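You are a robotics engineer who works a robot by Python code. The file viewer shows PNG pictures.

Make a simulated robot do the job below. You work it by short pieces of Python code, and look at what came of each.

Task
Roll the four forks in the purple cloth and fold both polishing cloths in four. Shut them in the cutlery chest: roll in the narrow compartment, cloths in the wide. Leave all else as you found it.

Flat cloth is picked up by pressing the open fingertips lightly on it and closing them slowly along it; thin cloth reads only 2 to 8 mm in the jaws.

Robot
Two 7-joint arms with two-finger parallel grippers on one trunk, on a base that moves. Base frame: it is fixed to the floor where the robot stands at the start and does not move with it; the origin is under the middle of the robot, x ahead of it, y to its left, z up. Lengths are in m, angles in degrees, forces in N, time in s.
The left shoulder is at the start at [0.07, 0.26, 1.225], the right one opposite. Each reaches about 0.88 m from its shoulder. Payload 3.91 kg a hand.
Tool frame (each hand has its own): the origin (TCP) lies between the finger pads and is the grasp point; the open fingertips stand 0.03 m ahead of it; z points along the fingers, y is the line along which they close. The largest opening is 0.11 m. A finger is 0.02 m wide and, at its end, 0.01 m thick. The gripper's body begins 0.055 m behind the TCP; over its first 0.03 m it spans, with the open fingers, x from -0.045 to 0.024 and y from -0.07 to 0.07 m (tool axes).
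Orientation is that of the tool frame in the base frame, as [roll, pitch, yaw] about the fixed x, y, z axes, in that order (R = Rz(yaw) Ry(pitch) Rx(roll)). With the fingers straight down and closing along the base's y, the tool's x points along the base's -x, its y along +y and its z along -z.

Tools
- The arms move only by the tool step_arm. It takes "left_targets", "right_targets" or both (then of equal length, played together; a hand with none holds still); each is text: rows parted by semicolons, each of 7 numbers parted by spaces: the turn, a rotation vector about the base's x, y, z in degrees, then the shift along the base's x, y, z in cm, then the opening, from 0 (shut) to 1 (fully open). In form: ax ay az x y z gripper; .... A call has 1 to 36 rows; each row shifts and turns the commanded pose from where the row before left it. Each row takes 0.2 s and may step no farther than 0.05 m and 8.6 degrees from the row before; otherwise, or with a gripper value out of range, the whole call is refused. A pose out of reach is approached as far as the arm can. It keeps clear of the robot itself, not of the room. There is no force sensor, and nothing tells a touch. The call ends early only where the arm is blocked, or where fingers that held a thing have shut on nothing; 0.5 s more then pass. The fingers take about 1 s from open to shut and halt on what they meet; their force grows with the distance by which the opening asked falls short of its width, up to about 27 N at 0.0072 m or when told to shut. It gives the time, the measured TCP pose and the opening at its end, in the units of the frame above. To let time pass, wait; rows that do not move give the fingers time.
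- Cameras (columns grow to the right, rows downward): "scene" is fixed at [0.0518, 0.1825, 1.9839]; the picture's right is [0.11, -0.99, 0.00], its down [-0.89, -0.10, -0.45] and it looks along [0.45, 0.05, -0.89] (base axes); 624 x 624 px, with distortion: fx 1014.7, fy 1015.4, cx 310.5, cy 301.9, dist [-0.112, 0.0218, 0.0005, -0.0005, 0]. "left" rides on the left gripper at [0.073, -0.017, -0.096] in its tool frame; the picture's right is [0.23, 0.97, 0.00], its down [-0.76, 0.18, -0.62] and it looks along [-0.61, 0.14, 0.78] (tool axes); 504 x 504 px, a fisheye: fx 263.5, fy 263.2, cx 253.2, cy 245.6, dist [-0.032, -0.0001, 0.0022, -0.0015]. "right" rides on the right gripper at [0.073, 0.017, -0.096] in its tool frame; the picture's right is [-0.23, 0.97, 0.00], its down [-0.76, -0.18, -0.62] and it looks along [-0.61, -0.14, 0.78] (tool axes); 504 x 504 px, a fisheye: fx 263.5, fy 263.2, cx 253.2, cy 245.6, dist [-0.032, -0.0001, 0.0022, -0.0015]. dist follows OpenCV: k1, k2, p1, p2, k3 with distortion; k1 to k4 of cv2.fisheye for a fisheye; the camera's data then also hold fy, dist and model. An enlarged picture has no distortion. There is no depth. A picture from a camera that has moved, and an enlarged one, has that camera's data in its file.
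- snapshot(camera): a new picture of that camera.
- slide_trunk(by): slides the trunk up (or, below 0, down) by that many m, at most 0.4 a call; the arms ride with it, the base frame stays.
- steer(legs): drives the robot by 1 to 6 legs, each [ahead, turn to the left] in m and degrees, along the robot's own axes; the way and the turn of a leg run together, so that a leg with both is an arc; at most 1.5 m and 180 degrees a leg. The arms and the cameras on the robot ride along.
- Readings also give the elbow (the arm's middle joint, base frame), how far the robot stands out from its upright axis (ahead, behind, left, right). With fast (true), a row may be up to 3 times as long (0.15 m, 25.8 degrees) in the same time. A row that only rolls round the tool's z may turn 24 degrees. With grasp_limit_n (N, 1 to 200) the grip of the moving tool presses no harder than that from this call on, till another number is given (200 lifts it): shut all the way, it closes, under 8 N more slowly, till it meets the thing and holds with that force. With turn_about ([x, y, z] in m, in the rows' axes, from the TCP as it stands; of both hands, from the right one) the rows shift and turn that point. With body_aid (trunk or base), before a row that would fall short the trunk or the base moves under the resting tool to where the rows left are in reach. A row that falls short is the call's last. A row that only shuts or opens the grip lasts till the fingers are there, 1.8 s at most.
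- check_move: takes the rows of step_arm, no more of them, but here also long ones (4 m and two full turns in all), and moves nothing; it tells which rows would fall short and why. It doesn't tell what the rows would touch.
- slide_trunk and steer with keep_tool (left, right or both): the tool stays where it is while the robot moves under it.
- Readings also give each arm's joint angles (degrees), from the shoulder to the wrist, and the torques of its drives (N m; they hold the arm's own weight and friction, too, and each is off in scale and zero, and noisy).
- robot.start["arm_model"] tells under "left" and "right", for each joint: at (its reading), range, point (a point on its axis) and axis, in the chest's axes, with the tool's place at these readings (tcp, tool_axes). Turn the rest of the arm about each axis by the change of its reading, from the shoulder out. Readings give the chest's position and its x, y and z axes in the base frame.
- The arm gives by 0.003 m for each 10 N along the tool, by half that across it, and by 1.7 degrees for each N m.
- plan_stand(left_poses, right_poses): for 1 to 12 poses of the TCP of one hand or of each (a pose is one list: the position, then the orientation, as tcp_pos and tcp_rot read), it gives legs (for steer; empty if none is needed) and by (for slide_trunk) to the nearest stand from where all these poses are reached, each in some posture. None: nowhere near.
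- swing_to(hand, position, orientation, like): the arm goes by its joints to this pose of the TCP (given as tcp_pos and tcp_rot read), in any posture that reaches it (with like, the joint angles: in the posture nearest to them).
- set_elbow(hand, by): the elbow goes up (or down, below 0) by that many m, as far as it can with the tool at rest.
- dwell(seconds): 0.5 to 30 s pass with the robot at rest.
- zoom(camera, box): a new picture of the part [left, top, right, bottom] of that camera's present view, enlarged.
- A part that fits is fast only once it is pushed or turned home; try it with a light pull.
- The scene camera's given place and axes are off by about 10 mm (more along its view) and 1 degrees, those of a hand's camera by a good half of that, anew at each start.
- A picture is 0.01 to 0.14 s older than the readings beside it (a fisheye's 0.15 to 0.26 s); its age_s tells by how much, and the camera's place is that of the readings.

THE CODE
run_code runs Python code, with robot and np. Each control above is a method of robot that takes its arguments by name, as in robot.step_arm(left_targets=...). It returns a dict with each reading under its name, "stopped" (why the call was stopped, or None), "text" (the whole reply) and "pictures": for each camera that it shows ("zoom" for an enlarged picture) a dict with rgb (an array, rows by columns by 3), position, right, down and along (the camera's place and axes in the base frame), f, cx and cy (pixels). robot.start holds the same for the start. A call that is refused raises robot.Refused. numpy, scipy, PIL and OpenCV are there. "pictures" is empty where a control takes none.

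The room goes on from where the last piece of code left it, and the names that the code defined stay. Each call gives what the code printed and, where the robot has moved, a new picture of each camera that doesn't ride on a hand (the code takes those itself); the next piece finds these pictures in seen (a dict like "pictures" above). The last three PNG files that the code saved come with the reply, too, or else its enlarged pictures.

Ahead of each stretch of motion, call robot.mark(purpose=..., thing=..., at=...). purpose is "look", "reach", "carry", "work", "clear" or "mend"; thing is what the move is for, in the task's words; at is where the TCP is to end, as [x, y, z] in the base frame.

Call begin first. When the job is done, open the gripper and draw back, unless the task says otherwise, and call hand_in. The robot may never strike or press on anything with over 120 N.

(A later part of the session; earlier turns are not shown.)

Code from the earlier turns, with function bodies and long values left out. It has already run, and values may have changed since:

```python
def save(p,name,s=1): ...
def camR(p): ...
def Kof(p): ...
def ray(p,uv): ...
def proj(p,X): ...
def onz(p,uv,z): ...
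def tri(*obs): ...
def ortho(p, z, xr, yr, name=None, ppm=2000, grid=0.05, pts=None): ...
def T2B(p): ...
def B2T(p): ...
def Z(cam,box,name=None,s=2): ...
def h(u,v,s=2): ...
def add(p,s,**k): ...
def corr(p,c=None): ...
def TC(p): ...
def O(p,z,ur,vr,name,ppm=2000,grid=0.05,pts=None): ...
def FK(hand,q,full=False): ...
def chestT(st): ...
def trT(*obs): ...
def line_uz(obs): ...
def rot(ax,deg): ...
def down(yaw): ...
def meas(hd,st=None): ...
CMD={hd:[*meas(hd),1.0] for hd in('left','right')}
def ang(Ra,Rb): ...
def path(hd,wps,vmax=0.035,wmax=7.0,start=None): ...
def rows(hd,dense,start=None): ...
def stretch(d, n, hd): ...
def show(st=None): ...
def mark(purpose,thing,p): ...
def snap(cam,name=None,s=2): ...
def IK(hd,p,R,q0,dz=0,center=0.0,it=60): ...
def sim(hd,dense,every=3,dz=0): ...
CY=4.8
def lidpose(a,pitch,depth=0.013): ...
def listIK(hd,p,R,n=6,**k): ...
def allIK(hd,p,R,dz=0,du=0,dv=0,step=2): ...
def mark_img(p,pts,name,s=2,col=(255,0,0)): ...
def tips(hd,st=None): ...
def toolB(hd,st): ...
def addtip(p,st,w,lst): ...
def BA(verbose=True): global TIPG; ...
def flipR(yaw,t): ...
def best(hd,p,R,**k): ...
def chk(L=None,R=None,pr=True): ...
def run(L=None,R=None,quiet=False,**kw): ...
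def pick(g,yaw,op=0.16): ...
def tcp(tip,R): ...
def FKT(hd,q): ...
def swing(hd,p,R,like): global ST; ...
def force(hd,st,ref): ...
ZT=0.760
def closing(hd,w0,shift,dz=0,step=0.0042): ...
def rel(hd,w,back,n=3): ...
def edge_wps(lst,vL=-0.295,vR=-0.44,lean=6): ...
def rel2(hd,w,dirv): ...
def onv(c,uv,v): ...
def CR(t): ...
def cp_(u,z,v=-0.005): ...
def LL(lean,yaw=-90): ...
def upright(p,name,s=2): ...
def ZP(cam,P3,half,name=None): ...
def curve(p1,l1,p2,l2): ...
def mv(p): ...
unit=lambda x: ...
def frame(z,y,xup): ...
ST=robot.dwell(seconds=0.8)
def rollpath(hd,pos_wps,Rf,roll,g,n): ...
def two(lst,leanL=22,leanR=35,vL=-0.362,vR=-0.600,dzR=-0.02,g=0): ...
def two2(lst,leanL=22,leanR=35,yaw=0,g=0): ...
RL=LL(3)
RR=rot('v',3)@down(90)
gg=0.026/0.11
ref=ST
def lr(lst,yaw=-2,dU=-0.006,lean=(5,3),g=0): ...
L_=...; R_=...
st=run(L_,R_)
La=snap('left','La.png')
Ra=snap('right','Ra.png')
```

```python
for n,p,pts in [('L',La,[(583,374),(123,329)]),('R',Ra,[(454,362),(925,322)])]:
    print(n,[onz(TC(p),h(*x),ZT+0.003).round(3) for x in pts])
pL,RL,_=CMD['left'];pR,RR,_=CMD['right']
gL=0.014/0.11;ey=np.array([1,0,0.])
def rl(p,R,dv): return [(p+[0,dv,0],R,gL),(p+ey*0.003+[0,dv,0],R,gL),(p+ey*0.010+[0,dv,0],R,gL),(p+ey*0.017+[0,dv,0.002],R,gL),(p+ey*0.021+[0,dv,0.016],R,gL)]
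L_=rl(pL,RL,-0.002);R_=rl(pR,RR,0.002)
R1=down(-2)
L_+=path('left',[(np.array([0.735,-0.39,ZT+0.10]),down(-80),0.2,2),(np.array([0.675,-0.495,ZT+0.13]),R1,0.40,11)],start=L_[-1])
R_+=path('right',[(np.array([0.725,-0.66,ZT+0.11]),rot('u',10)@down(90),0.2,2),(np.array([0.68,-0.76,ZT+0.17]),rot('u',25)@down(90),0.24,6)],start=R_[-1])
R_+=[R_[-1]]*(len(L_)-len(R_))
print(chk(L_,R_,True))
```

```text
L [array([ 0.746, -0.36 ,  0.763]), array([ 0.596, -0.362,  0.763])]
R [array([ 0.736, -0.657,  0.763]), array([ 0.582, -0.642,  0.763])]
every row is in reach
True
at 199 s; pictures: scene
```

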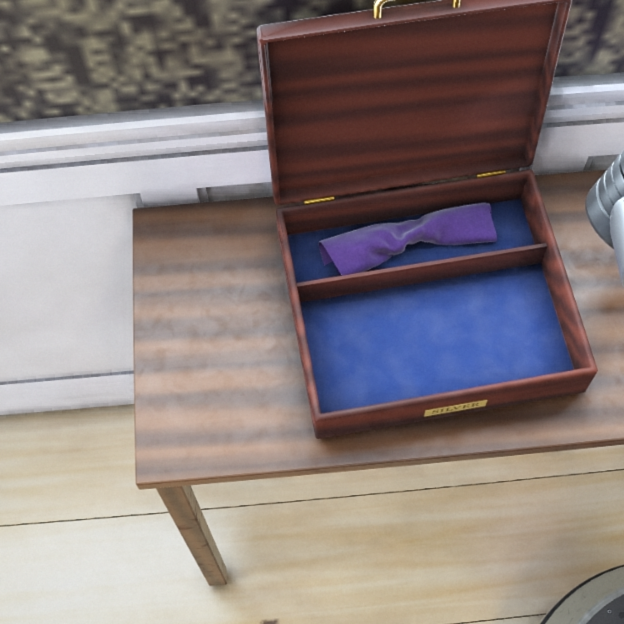

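```python
mark('clear','yellow polishing cloth',[0.735,-0.39,ZT+0.10])
st=run(L_[:7],R_[:7],quiet=True)
mark('reach','yellow polishing cloth',[0.675,-0.495,ZT+0.13])
st=run(L_[7:],R_[7:])
La=snap('left','La.png'); Ra=snap('right','Ra.png')
O(La,ZT+0.003,(0.52,0.84),(-0.70,-0.30),'OL.png',2400,0.05)
```

```text
left [ 0.6747 -0.4957  0.89  ] err mm [-0.3 -0.7  0. ] ang 0.4 w 0.045 q [88.7, -14.6, -107.6, 54.9, -75.3, 8.6, 160.2]
right [ 0.6807 -0.7596  0.9292] err mm [ 0.7  0.4 -0.8] ang 0.6 w 0.025 q [94.8, 46.9, -110.6, 85.1, -57.6, 24.1, 40.9]
t 204.7 chest z 1.2288 stopped None
at 205 s; pictures: scene, La.png, Ra.png, OL.png
```

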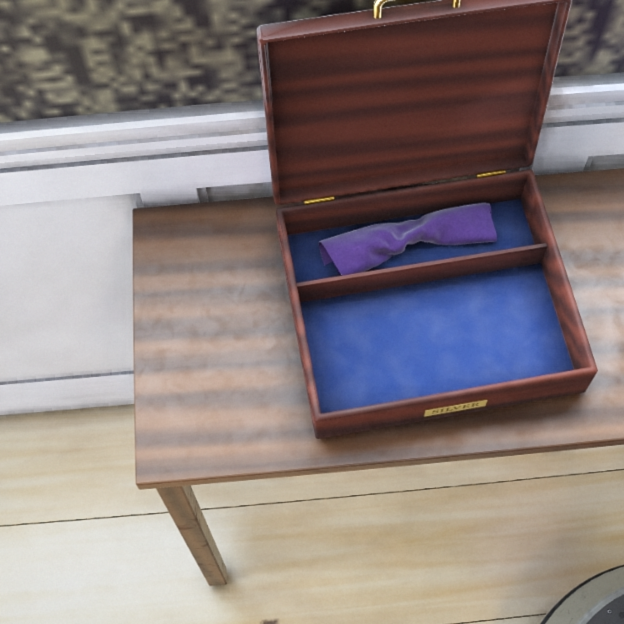

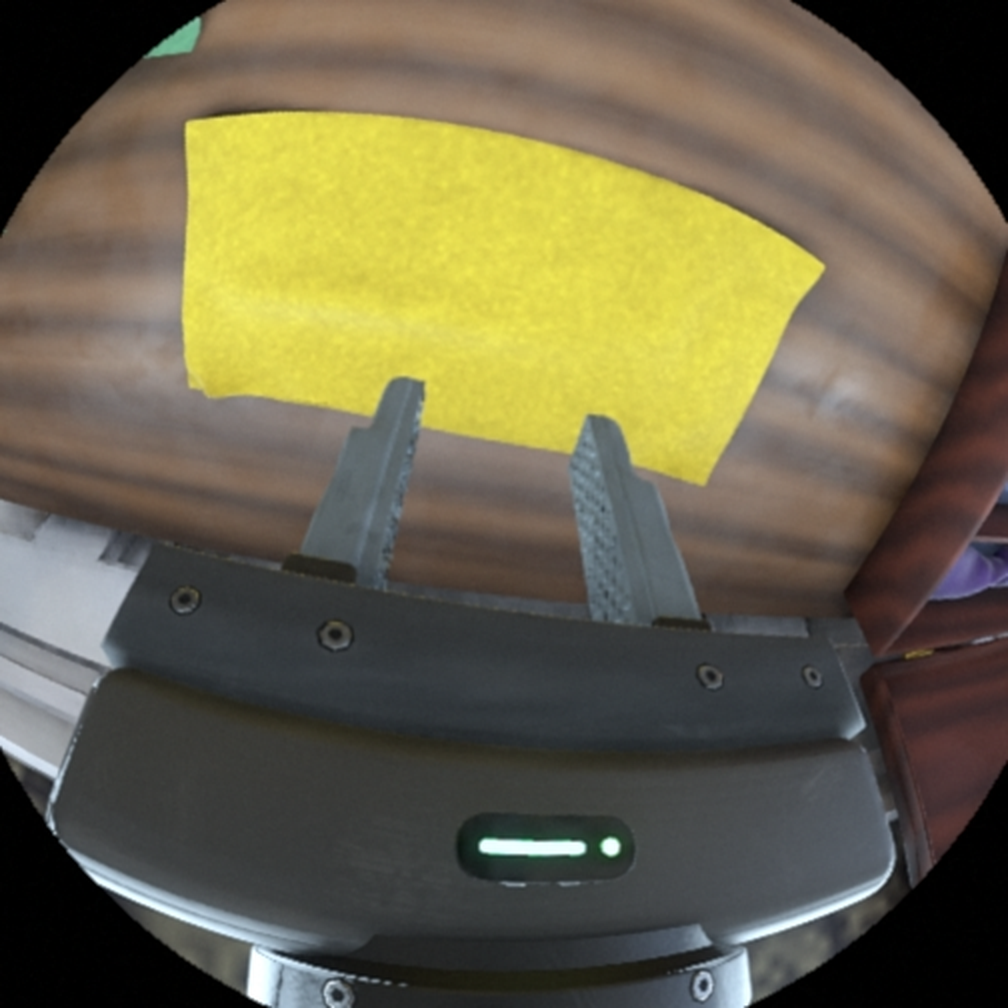

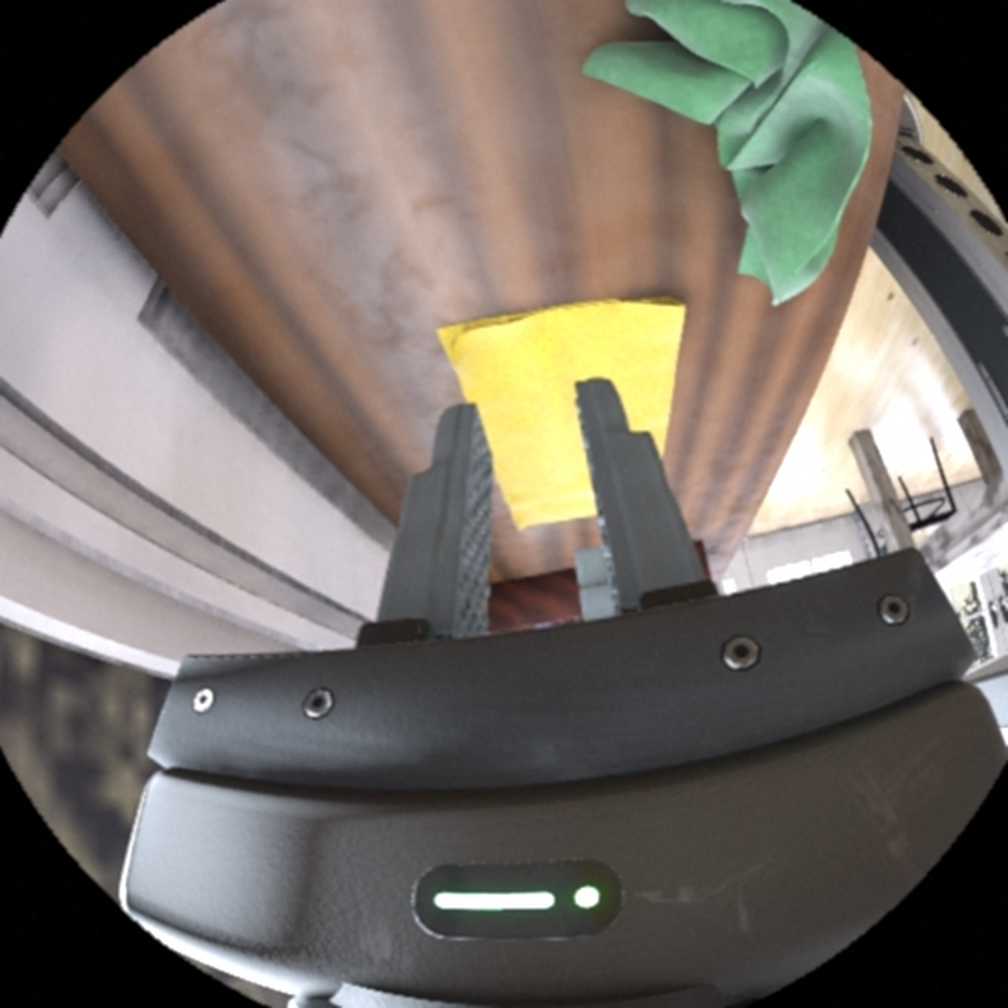

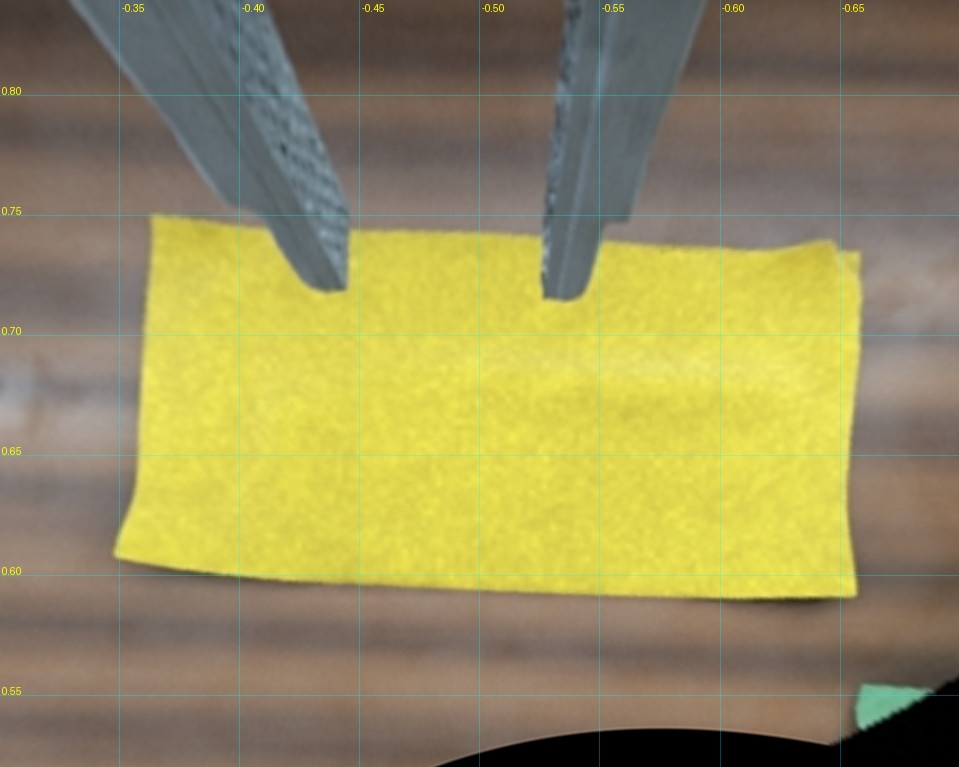

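```python
print([j['range'] for j in robot.start['arm_model']['left']['joints']] if 'joints' in robot.start['arm_model']['left'] else robot.start['arm_model']['left'])
R1=down(-2.5);R2=down(CY)
def wide(v): return np.array([0.610-(v+0.015)*np.tan(np.radians(CY)),v,0])
L_=path('left',[(tcp([0.668,-0.5065,ZT],R1),R1,0.3,4),(tcp([0.668,-0.5065,ZT+0.17],R1),R1,0,5),(tcp([0.64,-0.35,ZT+0.24],R1),R1,0,5),(tcp(wide(-0.06)+[0,0,ZT+0.22],R2),R2,0,8),(tcp(wide(0.0)+[0,0,ZT+0.12],R2),R2,0,4),(tcp(wide(0.13)+[0,0,ZT+0.015],R2),R2,0,5)])
print(chk(L_,None,True))
```

```text
{'at': [-39.15, 141.71, 44.41, 98.7, -75.28, 35.73, 139.37], 'range': [[-66.0, 170.0], [-23.0, 147.0], [-147.0, 147.0], [2.0, 144.0], [-84.0, 84.0], [-115.0, 115.0], [-172.0, 172.0]], 'point': [[0.0698, 0.1876, 0.0001], [0.0698, 0.26, 0.0001], [0.1261, 0.3303, 0.0692], [0.283, 0.4774, 0.2269], [0.4745, 0.3461, 0.1974], [0.5089, 0.3756, 0.1344], [0.509, 0.3756, 0.0794]], 'axis': [[0.0, -1.0, -0.0001], [0.7756, 0.0001, -0.6313], [-0.4954, -0.6196, -0.6088], [0.2633, 0.5608, -0.785], [-0.6149, -0.5295, -0.5844], [-0.6521, 0.7581, -0.0007], [-0.0009, 0.0002, 1.0]], 'slides': [False, False, False, False, False, False, False], 'tcp': [0.5091, 0.3756, -0.0556], 'tool_axes': [[-1.0, -0.0013, -0.0009], [-0.0013, 1.0, -0.0002], [0.0009, -0.0002, -1.0]]}
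every row is in reach
True
at 205 s; pictures: scene
```

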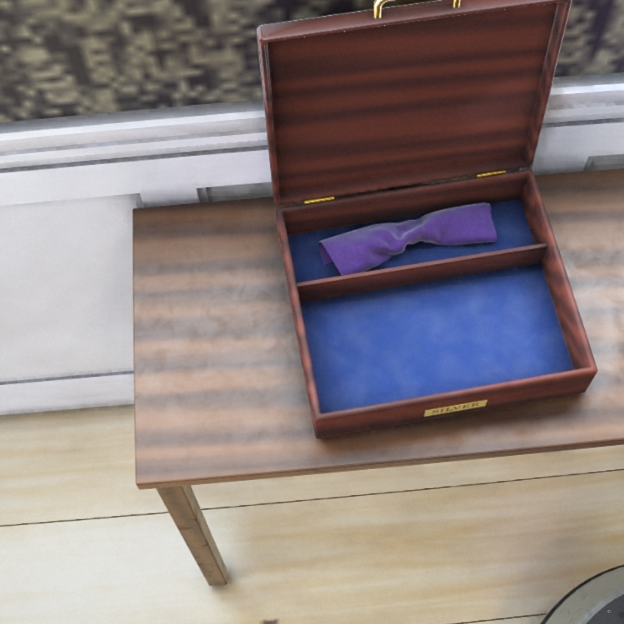

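```python
mark('reach','yellow polishing cloth',[0.668,-0.5065,ZT+0.031])
w0=0.040
ref=ST
L_=path('left',[(tcp([0.668,-0.506,ZT+0.02],R1),R1,w0/0.11,3),(tcp([0.668,-0.5065,ZT+0.001],R1),R1,w0/0.11,3)])
st=run(L_);print(force('left',st,ref))
mark('work','yellow polishing cloth',[0.668,-0.5065,ZT+0.031])
st=run(closing('left',w0,[0,0,0]))
La=snap('left','La.png'); Z1=ZP('right',np.array([0.668,-0.56,ZT]),80,'Z1.png')
```

```text
left [ 0.6676 -0.5073  0.7926] err mm [-0.4 -0.8  1.6] ang 0.5 w 0.0387 q [77.4, -20.9, -115.0, 38.6, -68.4, 8.1, 152.6]
right [ 0.6802 -0.7596  0.9296] err mm [ 0.2  0.4 -0.4] ang 0.6 w 0.025 q [94.8, 46.9, -110.6, 85.1, -57.6, 24.1, 40.9]
t 206.2 chest z 1.2289 stopped None
[-0.1  2.2  4.6]
left [ 0.6681 -0.5073  0.7926] err mm [ 0.1 -0.8  1.6] ang 0.3 w 0.0035 q [77.5, -20.4, -114.6, 39.6, -68.2, 7.3, 152.7]
right [ 0.6803 -0.7597  0.9294] err mm [ 0.3  0.3 -0.6] ang 0.6 w 0.025 q [94.8, 46.9, -110.6, 85.1, -57.6, 24.1, 40.9]
t 210.4 chest z 1.2288 stopped None
at 210 s; pictures: scene, La.png, Z1.png
```

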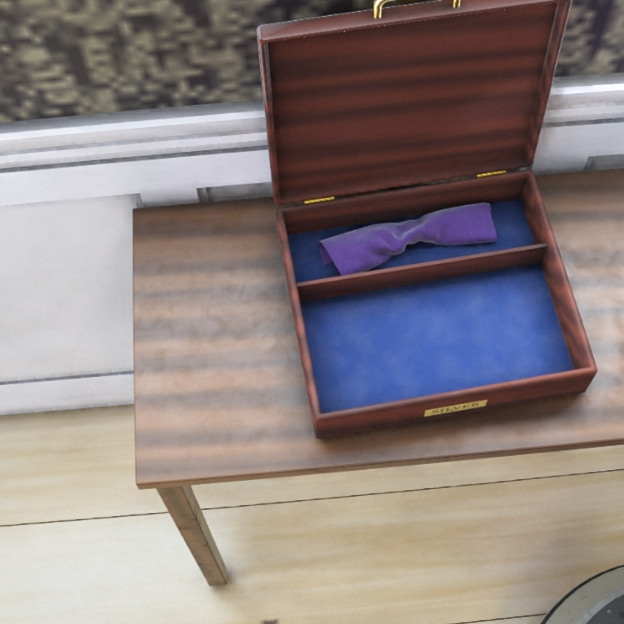

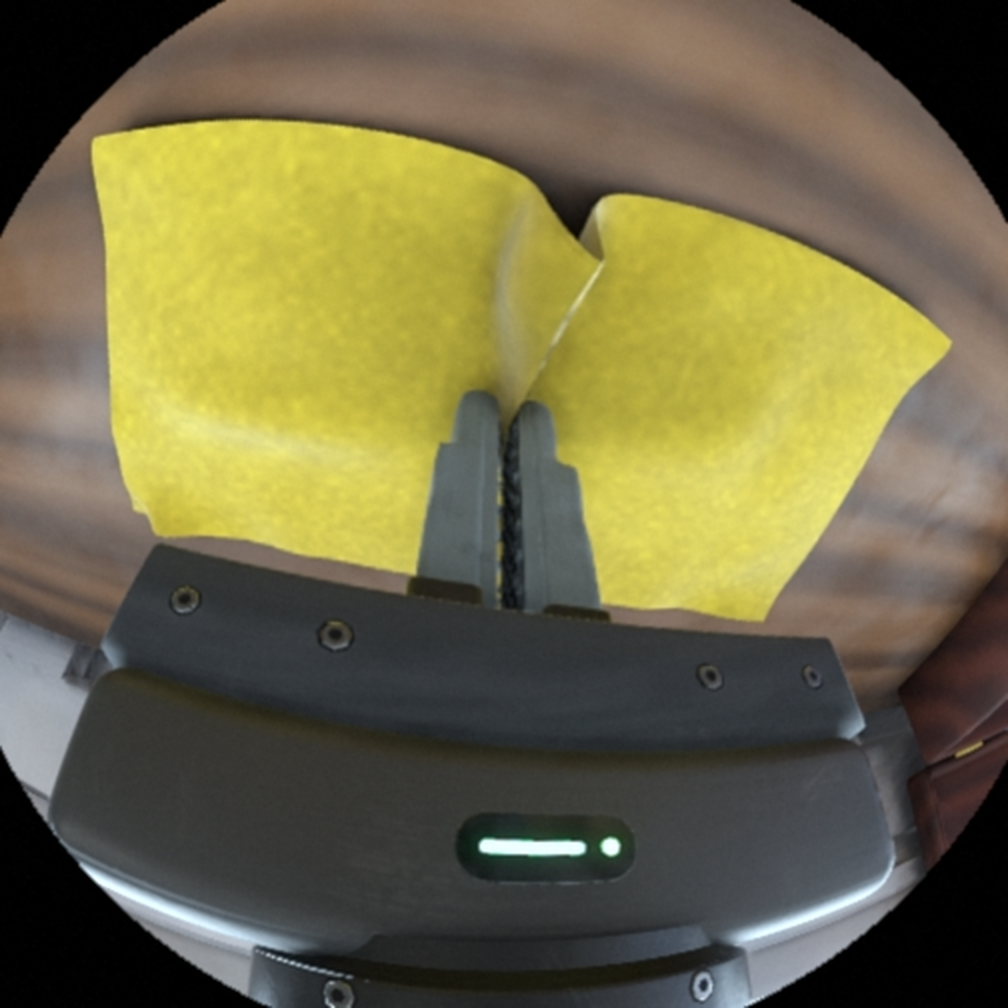

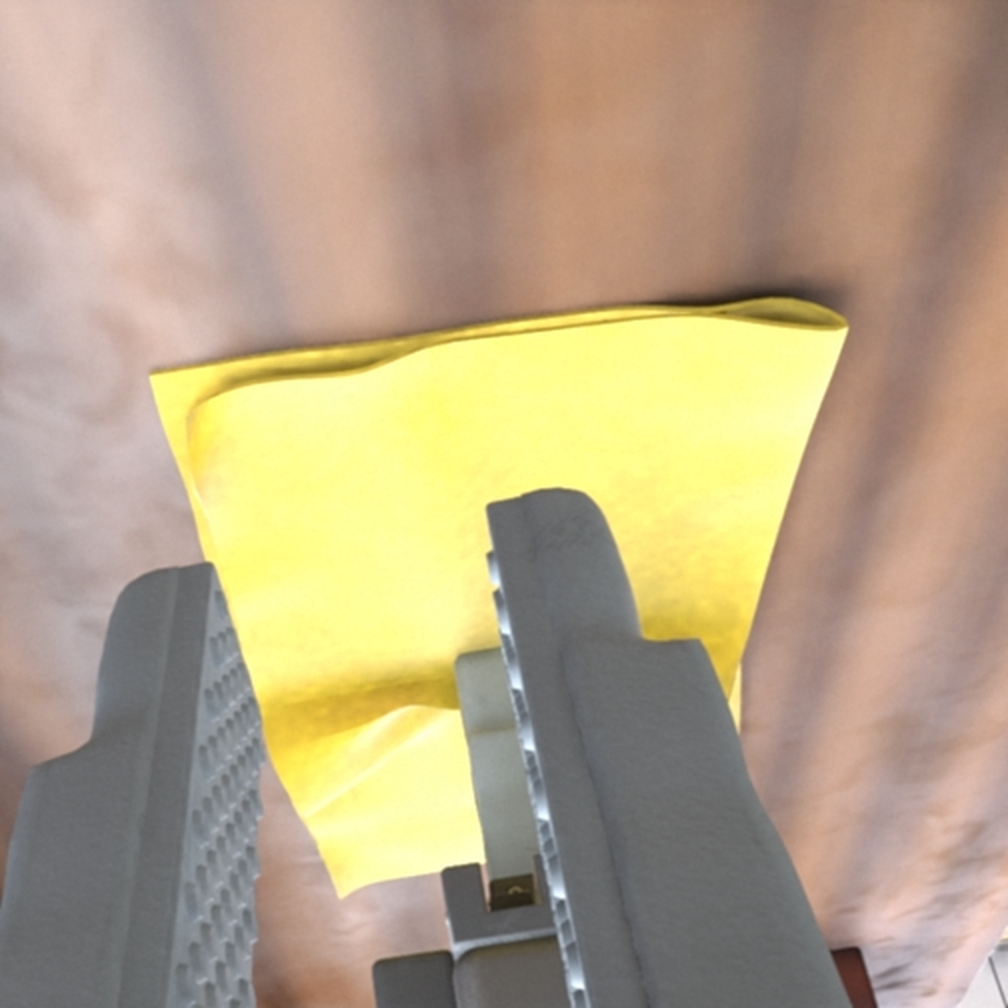

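```python
mark('work','yellow polishing cloth',[0.668,-0.5065,ZT+0.20])
L_=path('left',[(tcp([0.668,-0.5065,ZT+0.03],R1),R1,0,2),(tcp([0.668,-0.5065,ZT+0.165],R1),R1,0,6)])
st=run(L_)
La=snap('left','La.png'); Ra=snap('right','Ra.png')
```

```text
left [ 0.668  -0.5071  0.9549] err mm [ 0.  -0.6 -0.1] ang 0.3 w 0.0035 q [97.5, -15.0, -107.4, 60.2, -76.8, 15.7, 164.6]
right [ 0.6807 -0.7596  0.9294] err mm [ 0.7  0.4 -0.6] ang 0.6 w 0.025 q [95.1, 46.9, -110.6, 85.3, -57.9, 24.2, 41.0]
t 212.5 chest z 1.2258 stopped None
at 213 s; pictures: scene, La.png, Ra.png
```

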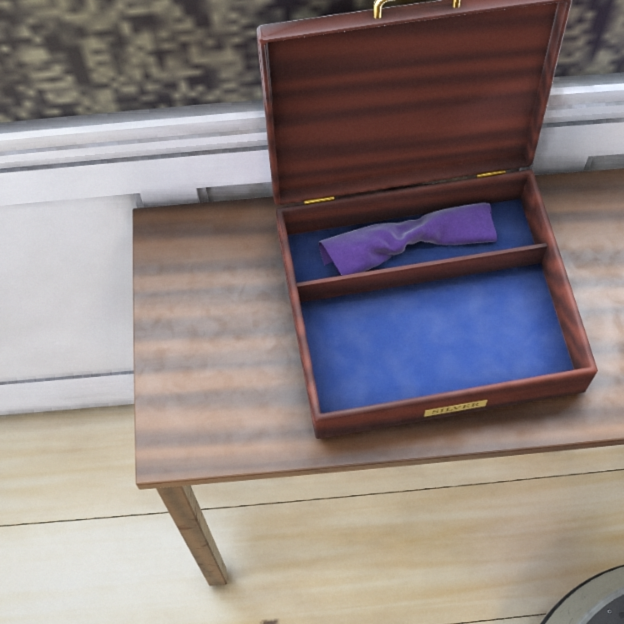

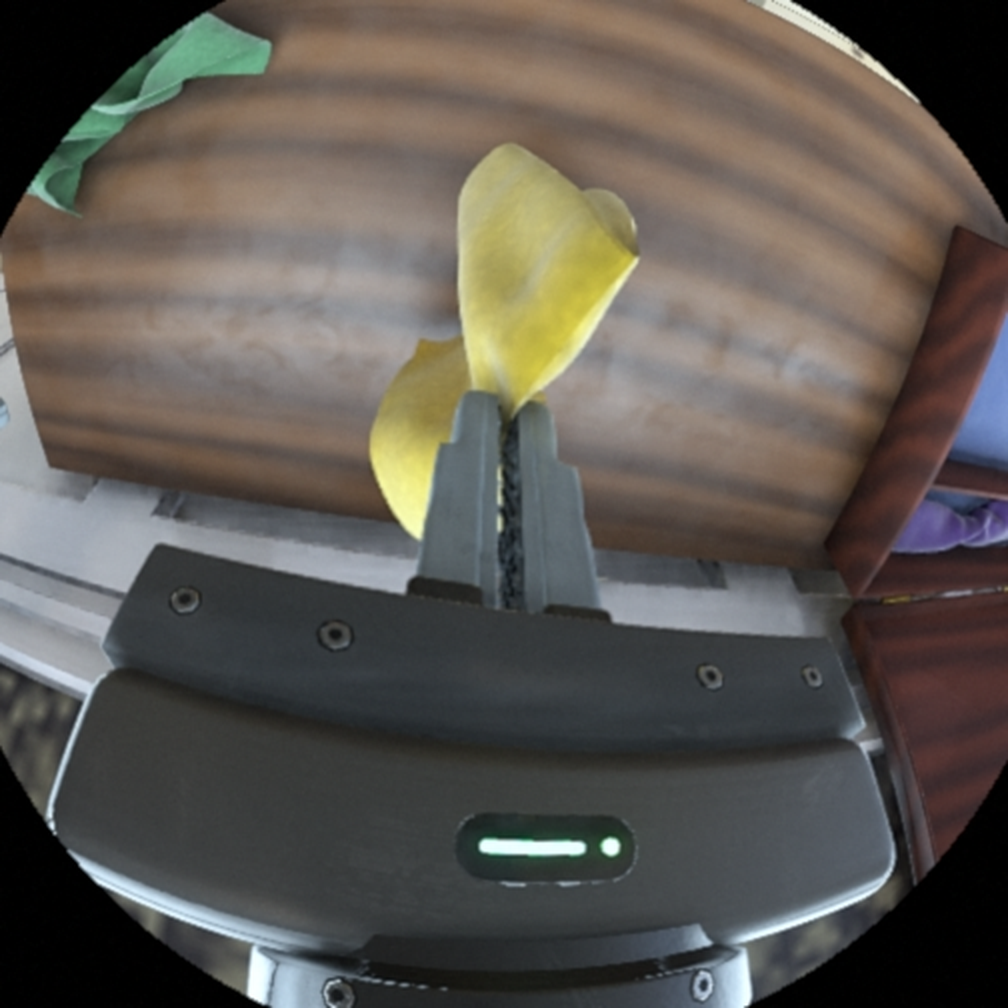

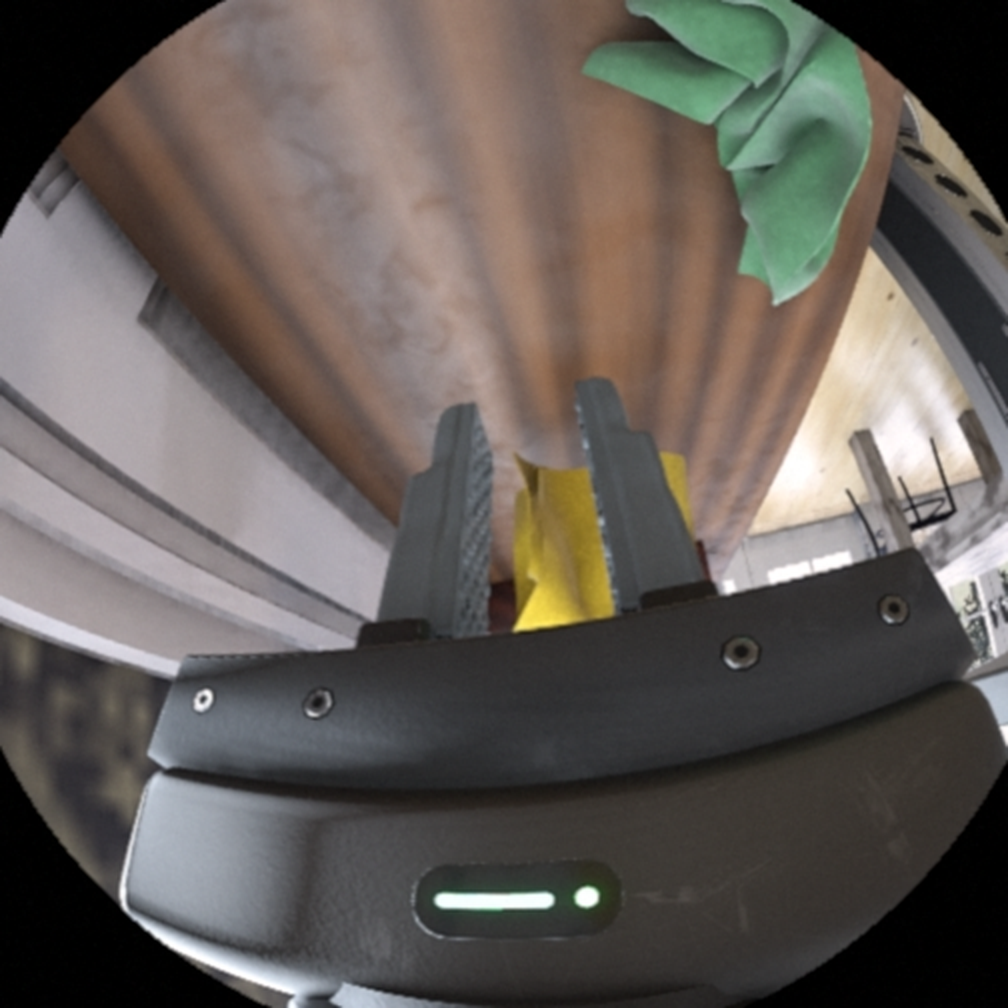

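```python
Z1=Z('right',[230,200,370,340],'Z1.png'); Z2=Z('left',[150,50,370,290],'Z2.png')
```

```text
at 214 s; pictures: Z1.png, Z2.png
```

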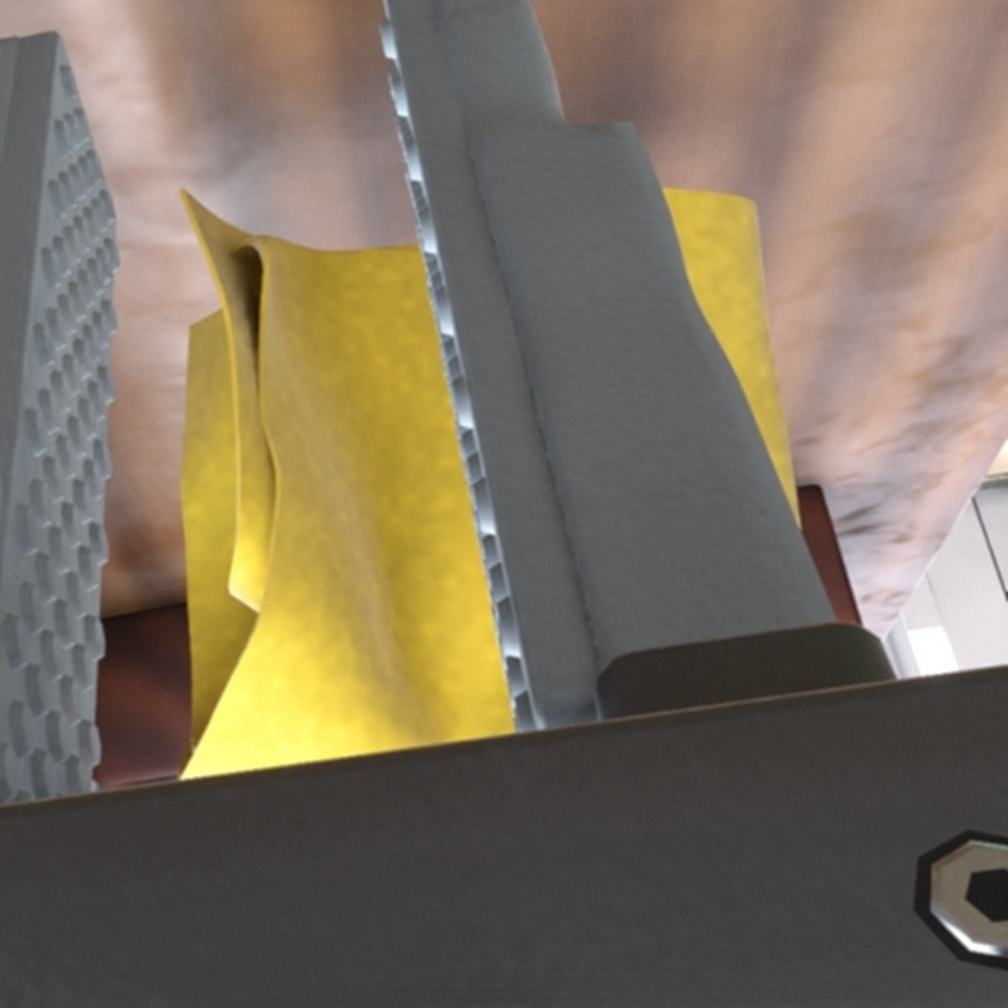

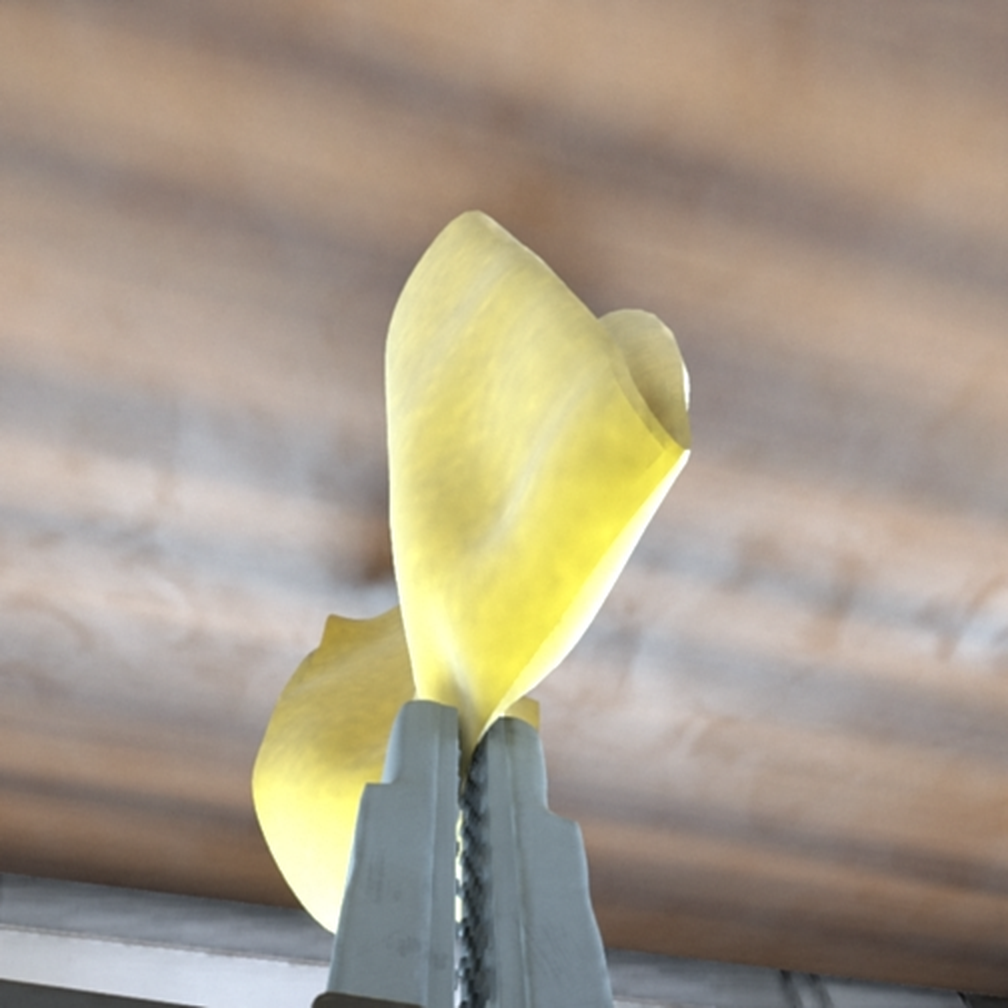

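```python
ZF=0.768
def wp(v,z,R,n,g=0,du=0): return (tcp(wide(v)+[du,0,ZF+z],R),R,g,n)
mark('carry','yellow polishing cloth',wide(0.09)+[0,0,ZF+0.07])
L_=path('left',[(tcp([0.655,-0.42,ZT+0.205],R1),R1,0,4),(tcp([0.63,-0.25,ZT+0.215],down(2)),down(2),0,6),wp(-0.135,0.19,R2,5),wp(-0.08,0.14,R2,4),wp(-0.025,0.108,R2,3),wp(0.03,0.078,R2,3),wp(0.085,0.045,R2,4)])
st=run(L_)
La=snap('left','La.png'); Z1=Z('scene',[270,200,610,440],'Z1.png')
```

```text
left hand would fall short: row 7 (row 7: joint 5, 7 at its end (1 is at the shoulder); short by 0.01 m and 1.0 degrees; another posture of the arm reaches the last pose; with body_aid the robot looks for a place from which the rows are in reach)
Traceback (most recent call last):
  File "code95", line 5, in <module>
    st=run(L_)
  File "code28", line 13, in run
    if not chk(L,R,False): raise RuntimeError('not in reach; nothing moved')
                           ^^^^^^^^^^^^^^^^^^^^^^^^^^^^^^^^^^^^^^^^^^^^^^^^^
RuntimeError: not in reach; nothing moved
at 214 s; pictures: scene
```

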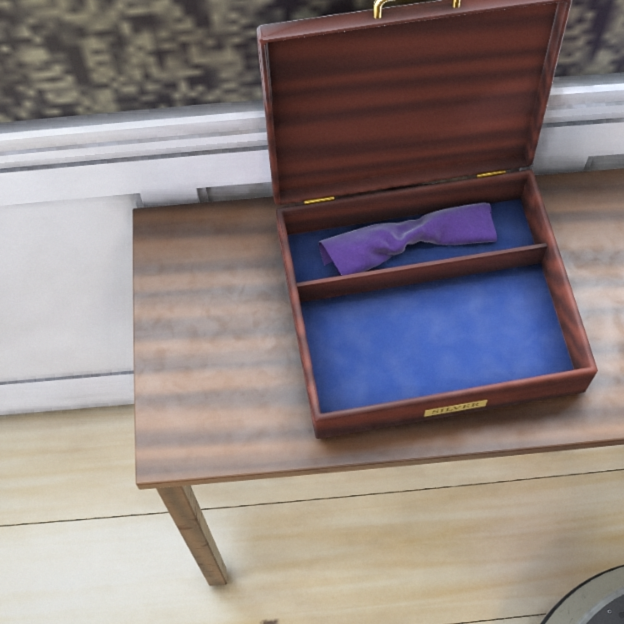

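```python
def carry(t,yw,zz=0.205,lean=0):
    Ra_=rot('u',-lean)@flipR(yw,t);Rb_=rot('u',-lean)@flipR(yw/2+2,t)
    return path('left',[(tcp([0.655,-0.42,ZT+zz-0.01],Ra_),Ra_,0,4),(tcp([0.63,-0.25,ZT+zz],Ra_),Ra_,0,6),wp(-0.135,0.185,Rb_,5),wp(-0.08,0.14,R2,4),wp(-0.025,0.108,R2,3),wp(0.03,0.078,R2,3),wp(0.085,0.045,R2,4)])
for t,yw,ln in [(0,-8,0),(6,-4,0),(10,-6,0),(0,-4,10),(8,-6,10)]:
    print(t,yw,ln,chk(carry(t,yw,lean=ln),None,False))
```

```text
0 -8 0 True
left hand would fall short: row 5, 7 (row 5: joint 5, 7 at its end (1 is at the shoulder); short by 0.027 m and 0.0 degrees; another posture of the arm reaches the last pose; with body_aid the robot looks for a place from which the rows are in reach)
6 -4 0 False
left hand would fall short: row 4, 5, 7 (row 4: joint 5, 7 at its end (1 is at the shoulder); short by 0.018 m and 2.0 degrees; another posture of the arm reaches the last pose; with body_aid the robot looks for a place from which the rows are in reach)
10 -6 0 False
0 -4 10 True
8 -6 10 True
at 214 s; pictures: scene
```

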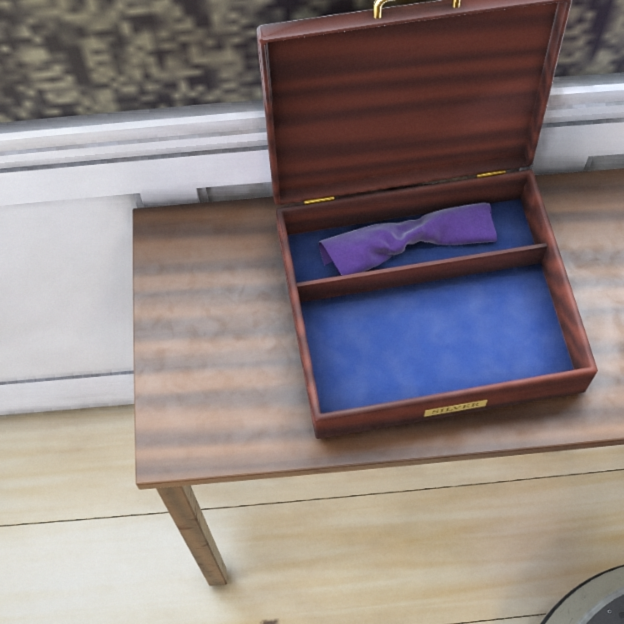

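```python
def LC(lean,yaw=CY): return rot('z',yaw)@rot('u',-lean)@down(0)
mark('carry','yellow polishing cloth',wide(0.07)+[0,0,ZF+0.08])
L_=path('left',[(tcp([0.655,-0.42,ZT+0.195],LC(10,-4)),LC(10,-4),0,4),(tcp([0.63,-0.25,ZT+0.205],LC(14,-2)),LC(14,-2),0,6),wp(-0.135,0.182,LC(20,3),5),wp(-0.08,0.14,LC(25),4),wp(-0.03,0.108,LC(28),3),wp(0.02,0.078,LC(28),3),wp(0.065,0.05,LC(25),4)])
st=run(L_)
La=snap('left','La.png'); Z1=Z('scene',[270,200,610,440],'Z1.png')
```

```text
left [0.6021 0.0771 0.8446] err mm [-0.2 -0.5 -0.6] ang 0.5 w 0.0035 q [83.9, 68.3, -110.8, 79.6, -55.4, 25.6, 110.3]
right [ 0.6807 -0.7594  0.9293] err mm [ 0.7  0.6 -0.7] ang 0.6 w 0.025 q [95.2, 46.9, -110.5, 85.3, -58.0, 24.2, 41.0]
t 219.9 chest z 1.2248 stopped None
at 220 s; pictures: scene, La.png, Z1.png
```

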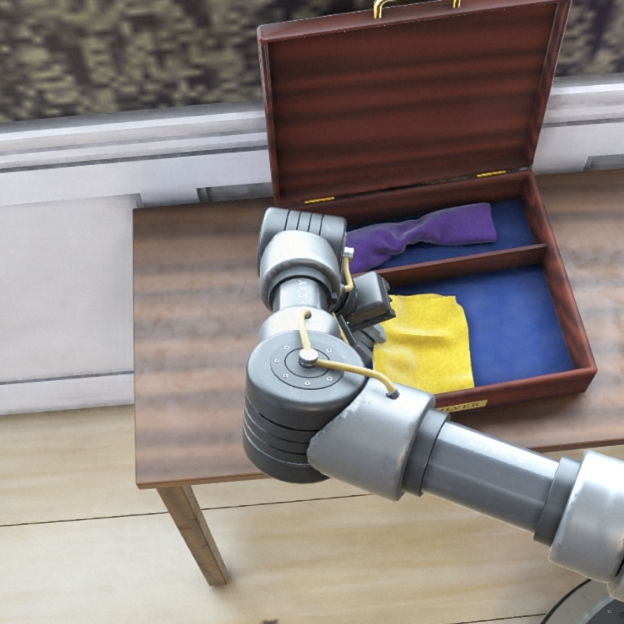

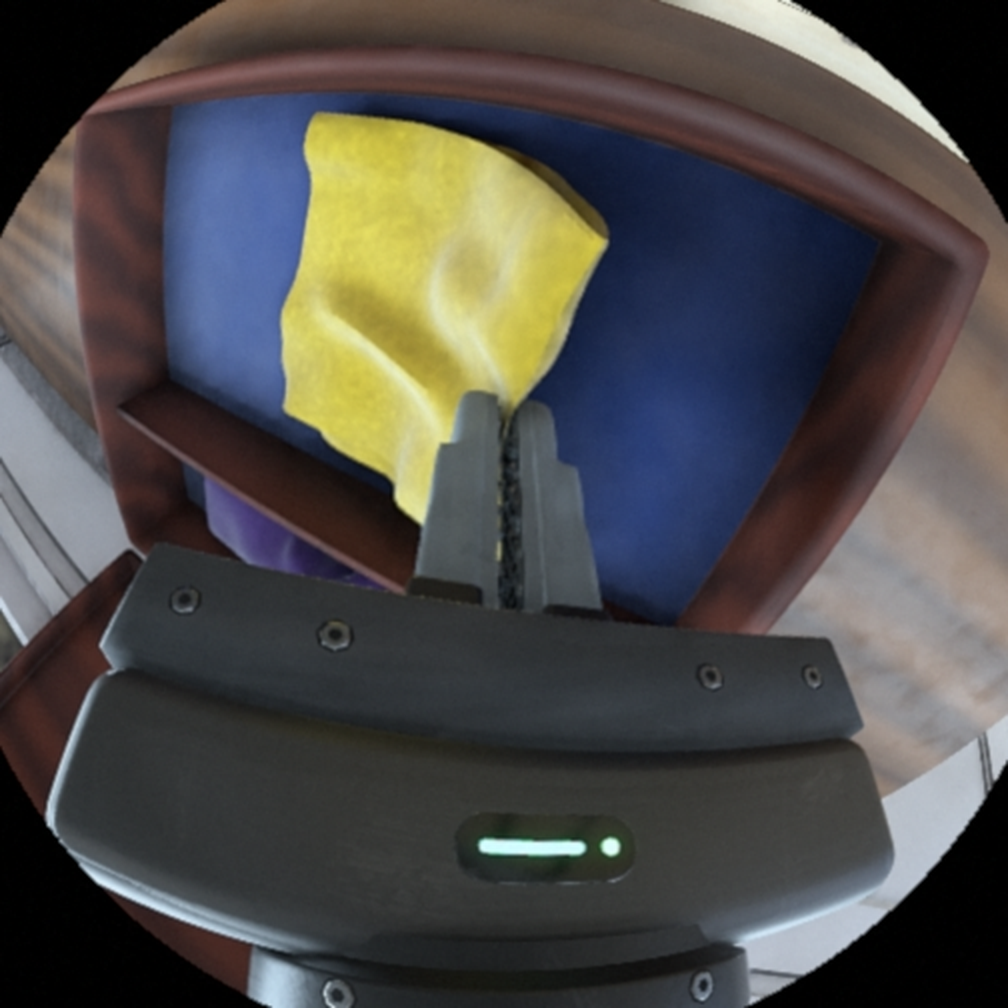

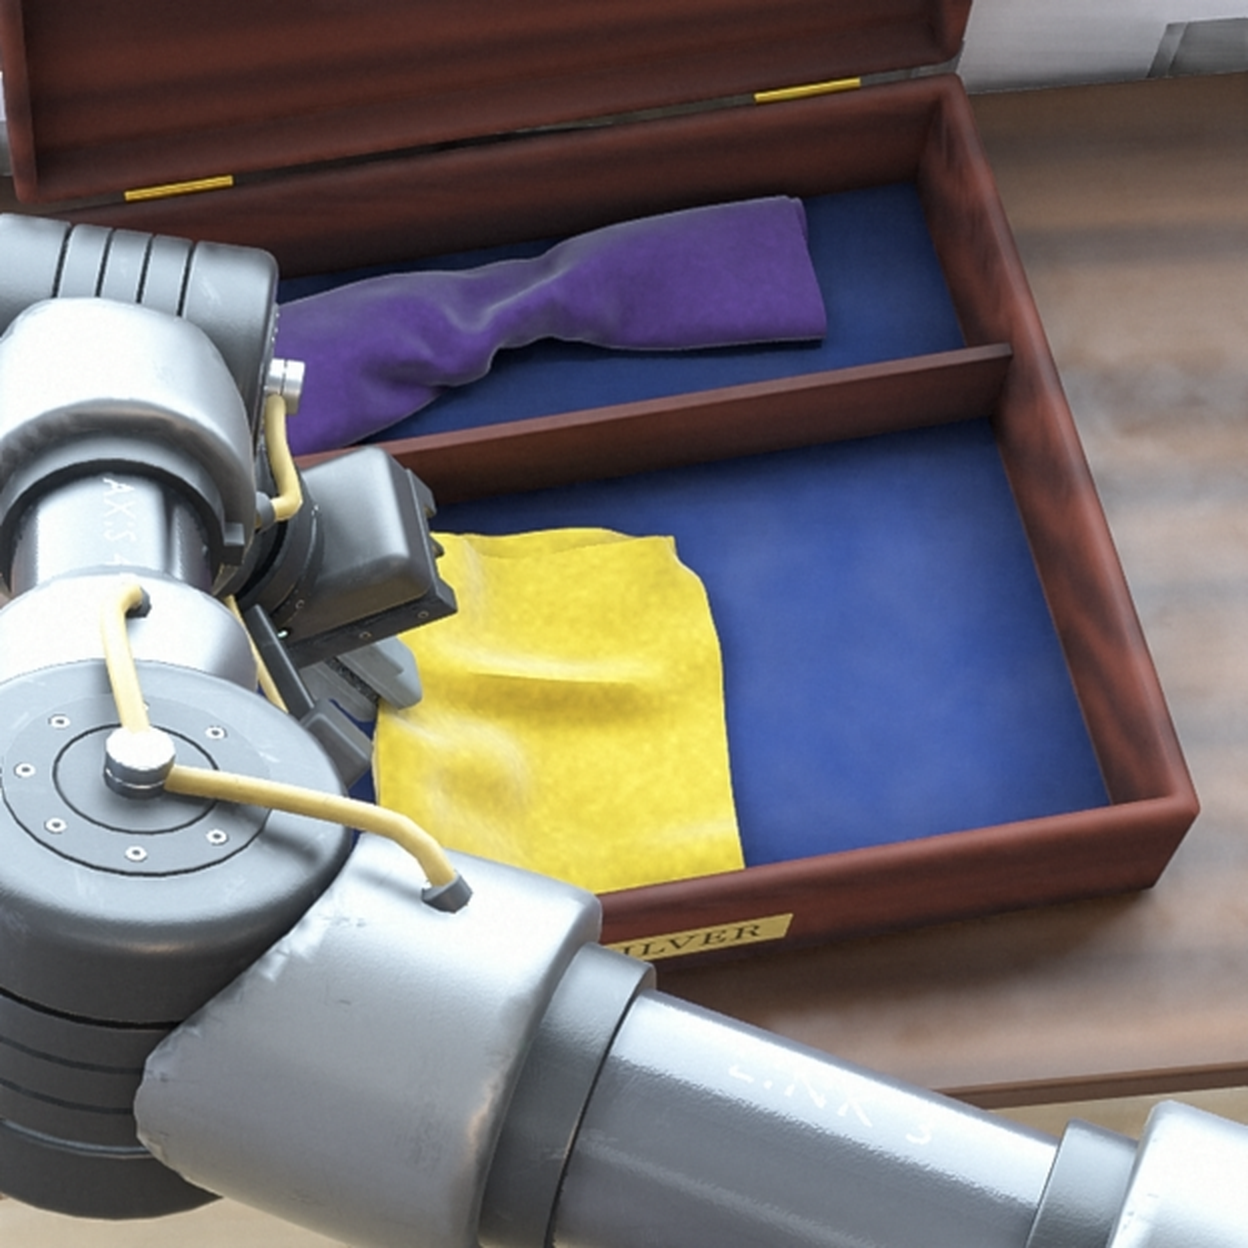

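```python
mark('carry','yellow polishing cloth',wide(0.116)+[0,0,ZF+0.04])
L_=path('left',[wp(0.098,0.028,LC(12),3,du=0.002),wp(0.116,0.011,LC(0),3,du=0.002)])
st=run(L_)
La=snap('left','La.png')
O(La,ZF+0.006,(0.48,0.74),(-0.2,0.18),'OL.png',2400,0.05)
```

```text
left [0.601  0.1159 0.81  ] err mm [-0.  -0.1  1. ] ang 0.5 w 0.0035 q [84.8, 63.0, -116.4, 82.0, -59.2, 1.4, 116.0]
right [ 0.6802 -0.7599  0.9289] err mm [ 0.2  0.1 -1.1] ang 0.6 w 0.025 q [94.8, 46.9, -110.6, 85.1, -57.7, 24.1, 40.9]
t 221.6 chest z 1.2278 stopped None
at 222 s; pictures: scene, La.png, OL.png
```

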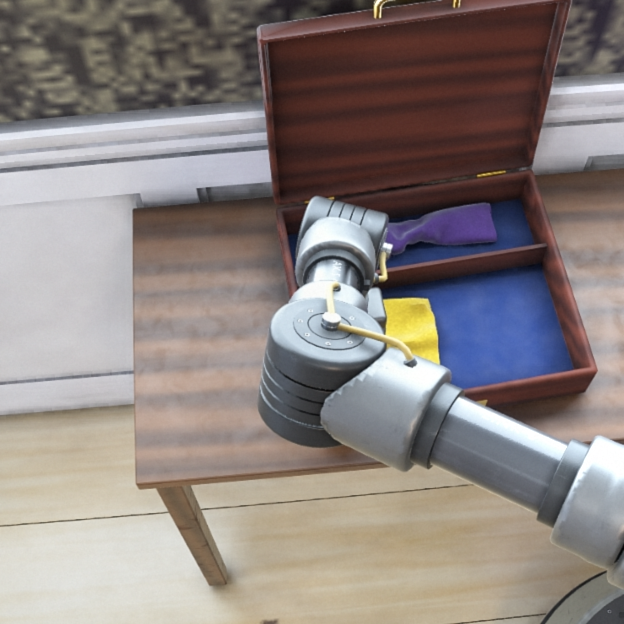

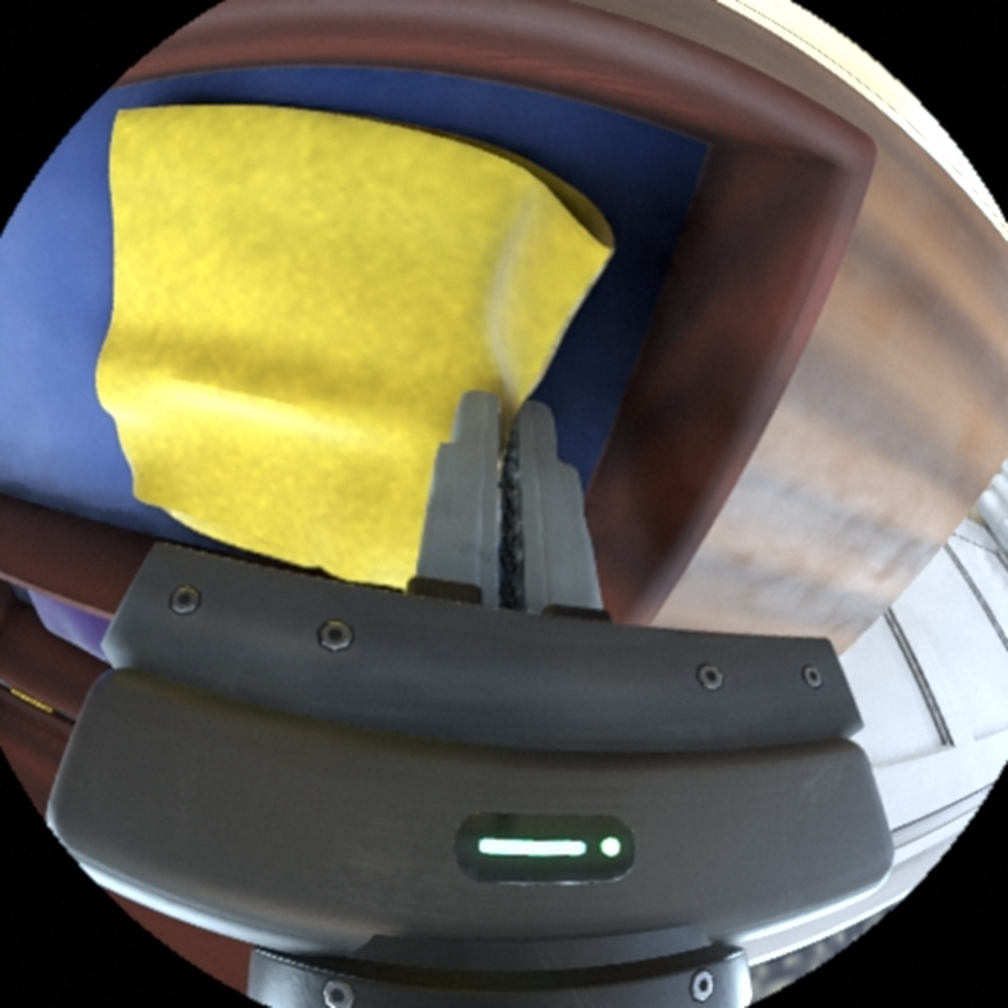

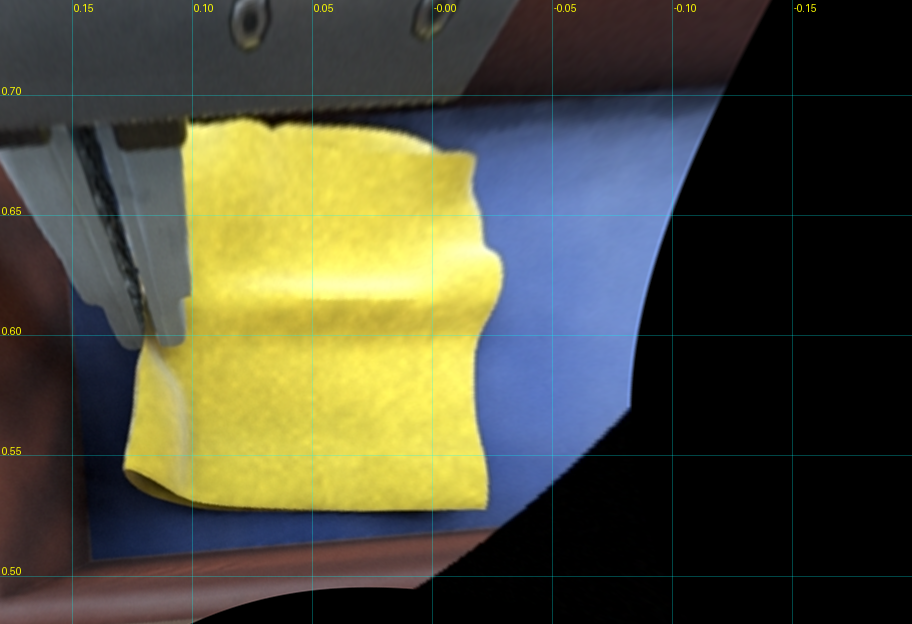

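```python
mark('clear','yellow polishing cloth',[0.61,-0.08,ZT+0.17])
p,R,_=CMD['left'];g=0.016/0.11
L_=[(p,R,g),(p+[0,0.002,0.004],R,g),(p+[0,0.004,0.016],R,g),(p+[0,0.002,0.04],R,g)]
Rw=rot('u',12)@down(-60)
L_+=path('left',[(np.array([0.605,0.09,ZT+0.14]),down(-8),0.24,2),(np.array([0.62,-0.10,ZT+0.16]),rot('u',5)@down(-60),0.24,8)],start=L_[-1])
st=run(L_)
La=snap('left','La.png'); Z1=Z('scene',[270,200,610,440],'Z1.png')
```

```text
left [ 0.62   -0.1006  0.9196] err mm [-0.  -0.6 -0.4] ang 0.3 w 0.0265 q [101.7, 42.2, -118.1, 109.0, -72.8, -0.6, 96.2]
right [ 0.6804 -0.7595  0.9293] err mm [ 0.4  0.5 -0.7] ang 0.6 w 0.025 q [95.2, 46.9, -110.6, 85.3, -58.0, 24.2, 41.0]
t 225.2 chest z 1.225 stopped None
at 225 s; pictures: scene, La.png, Z1.png
```

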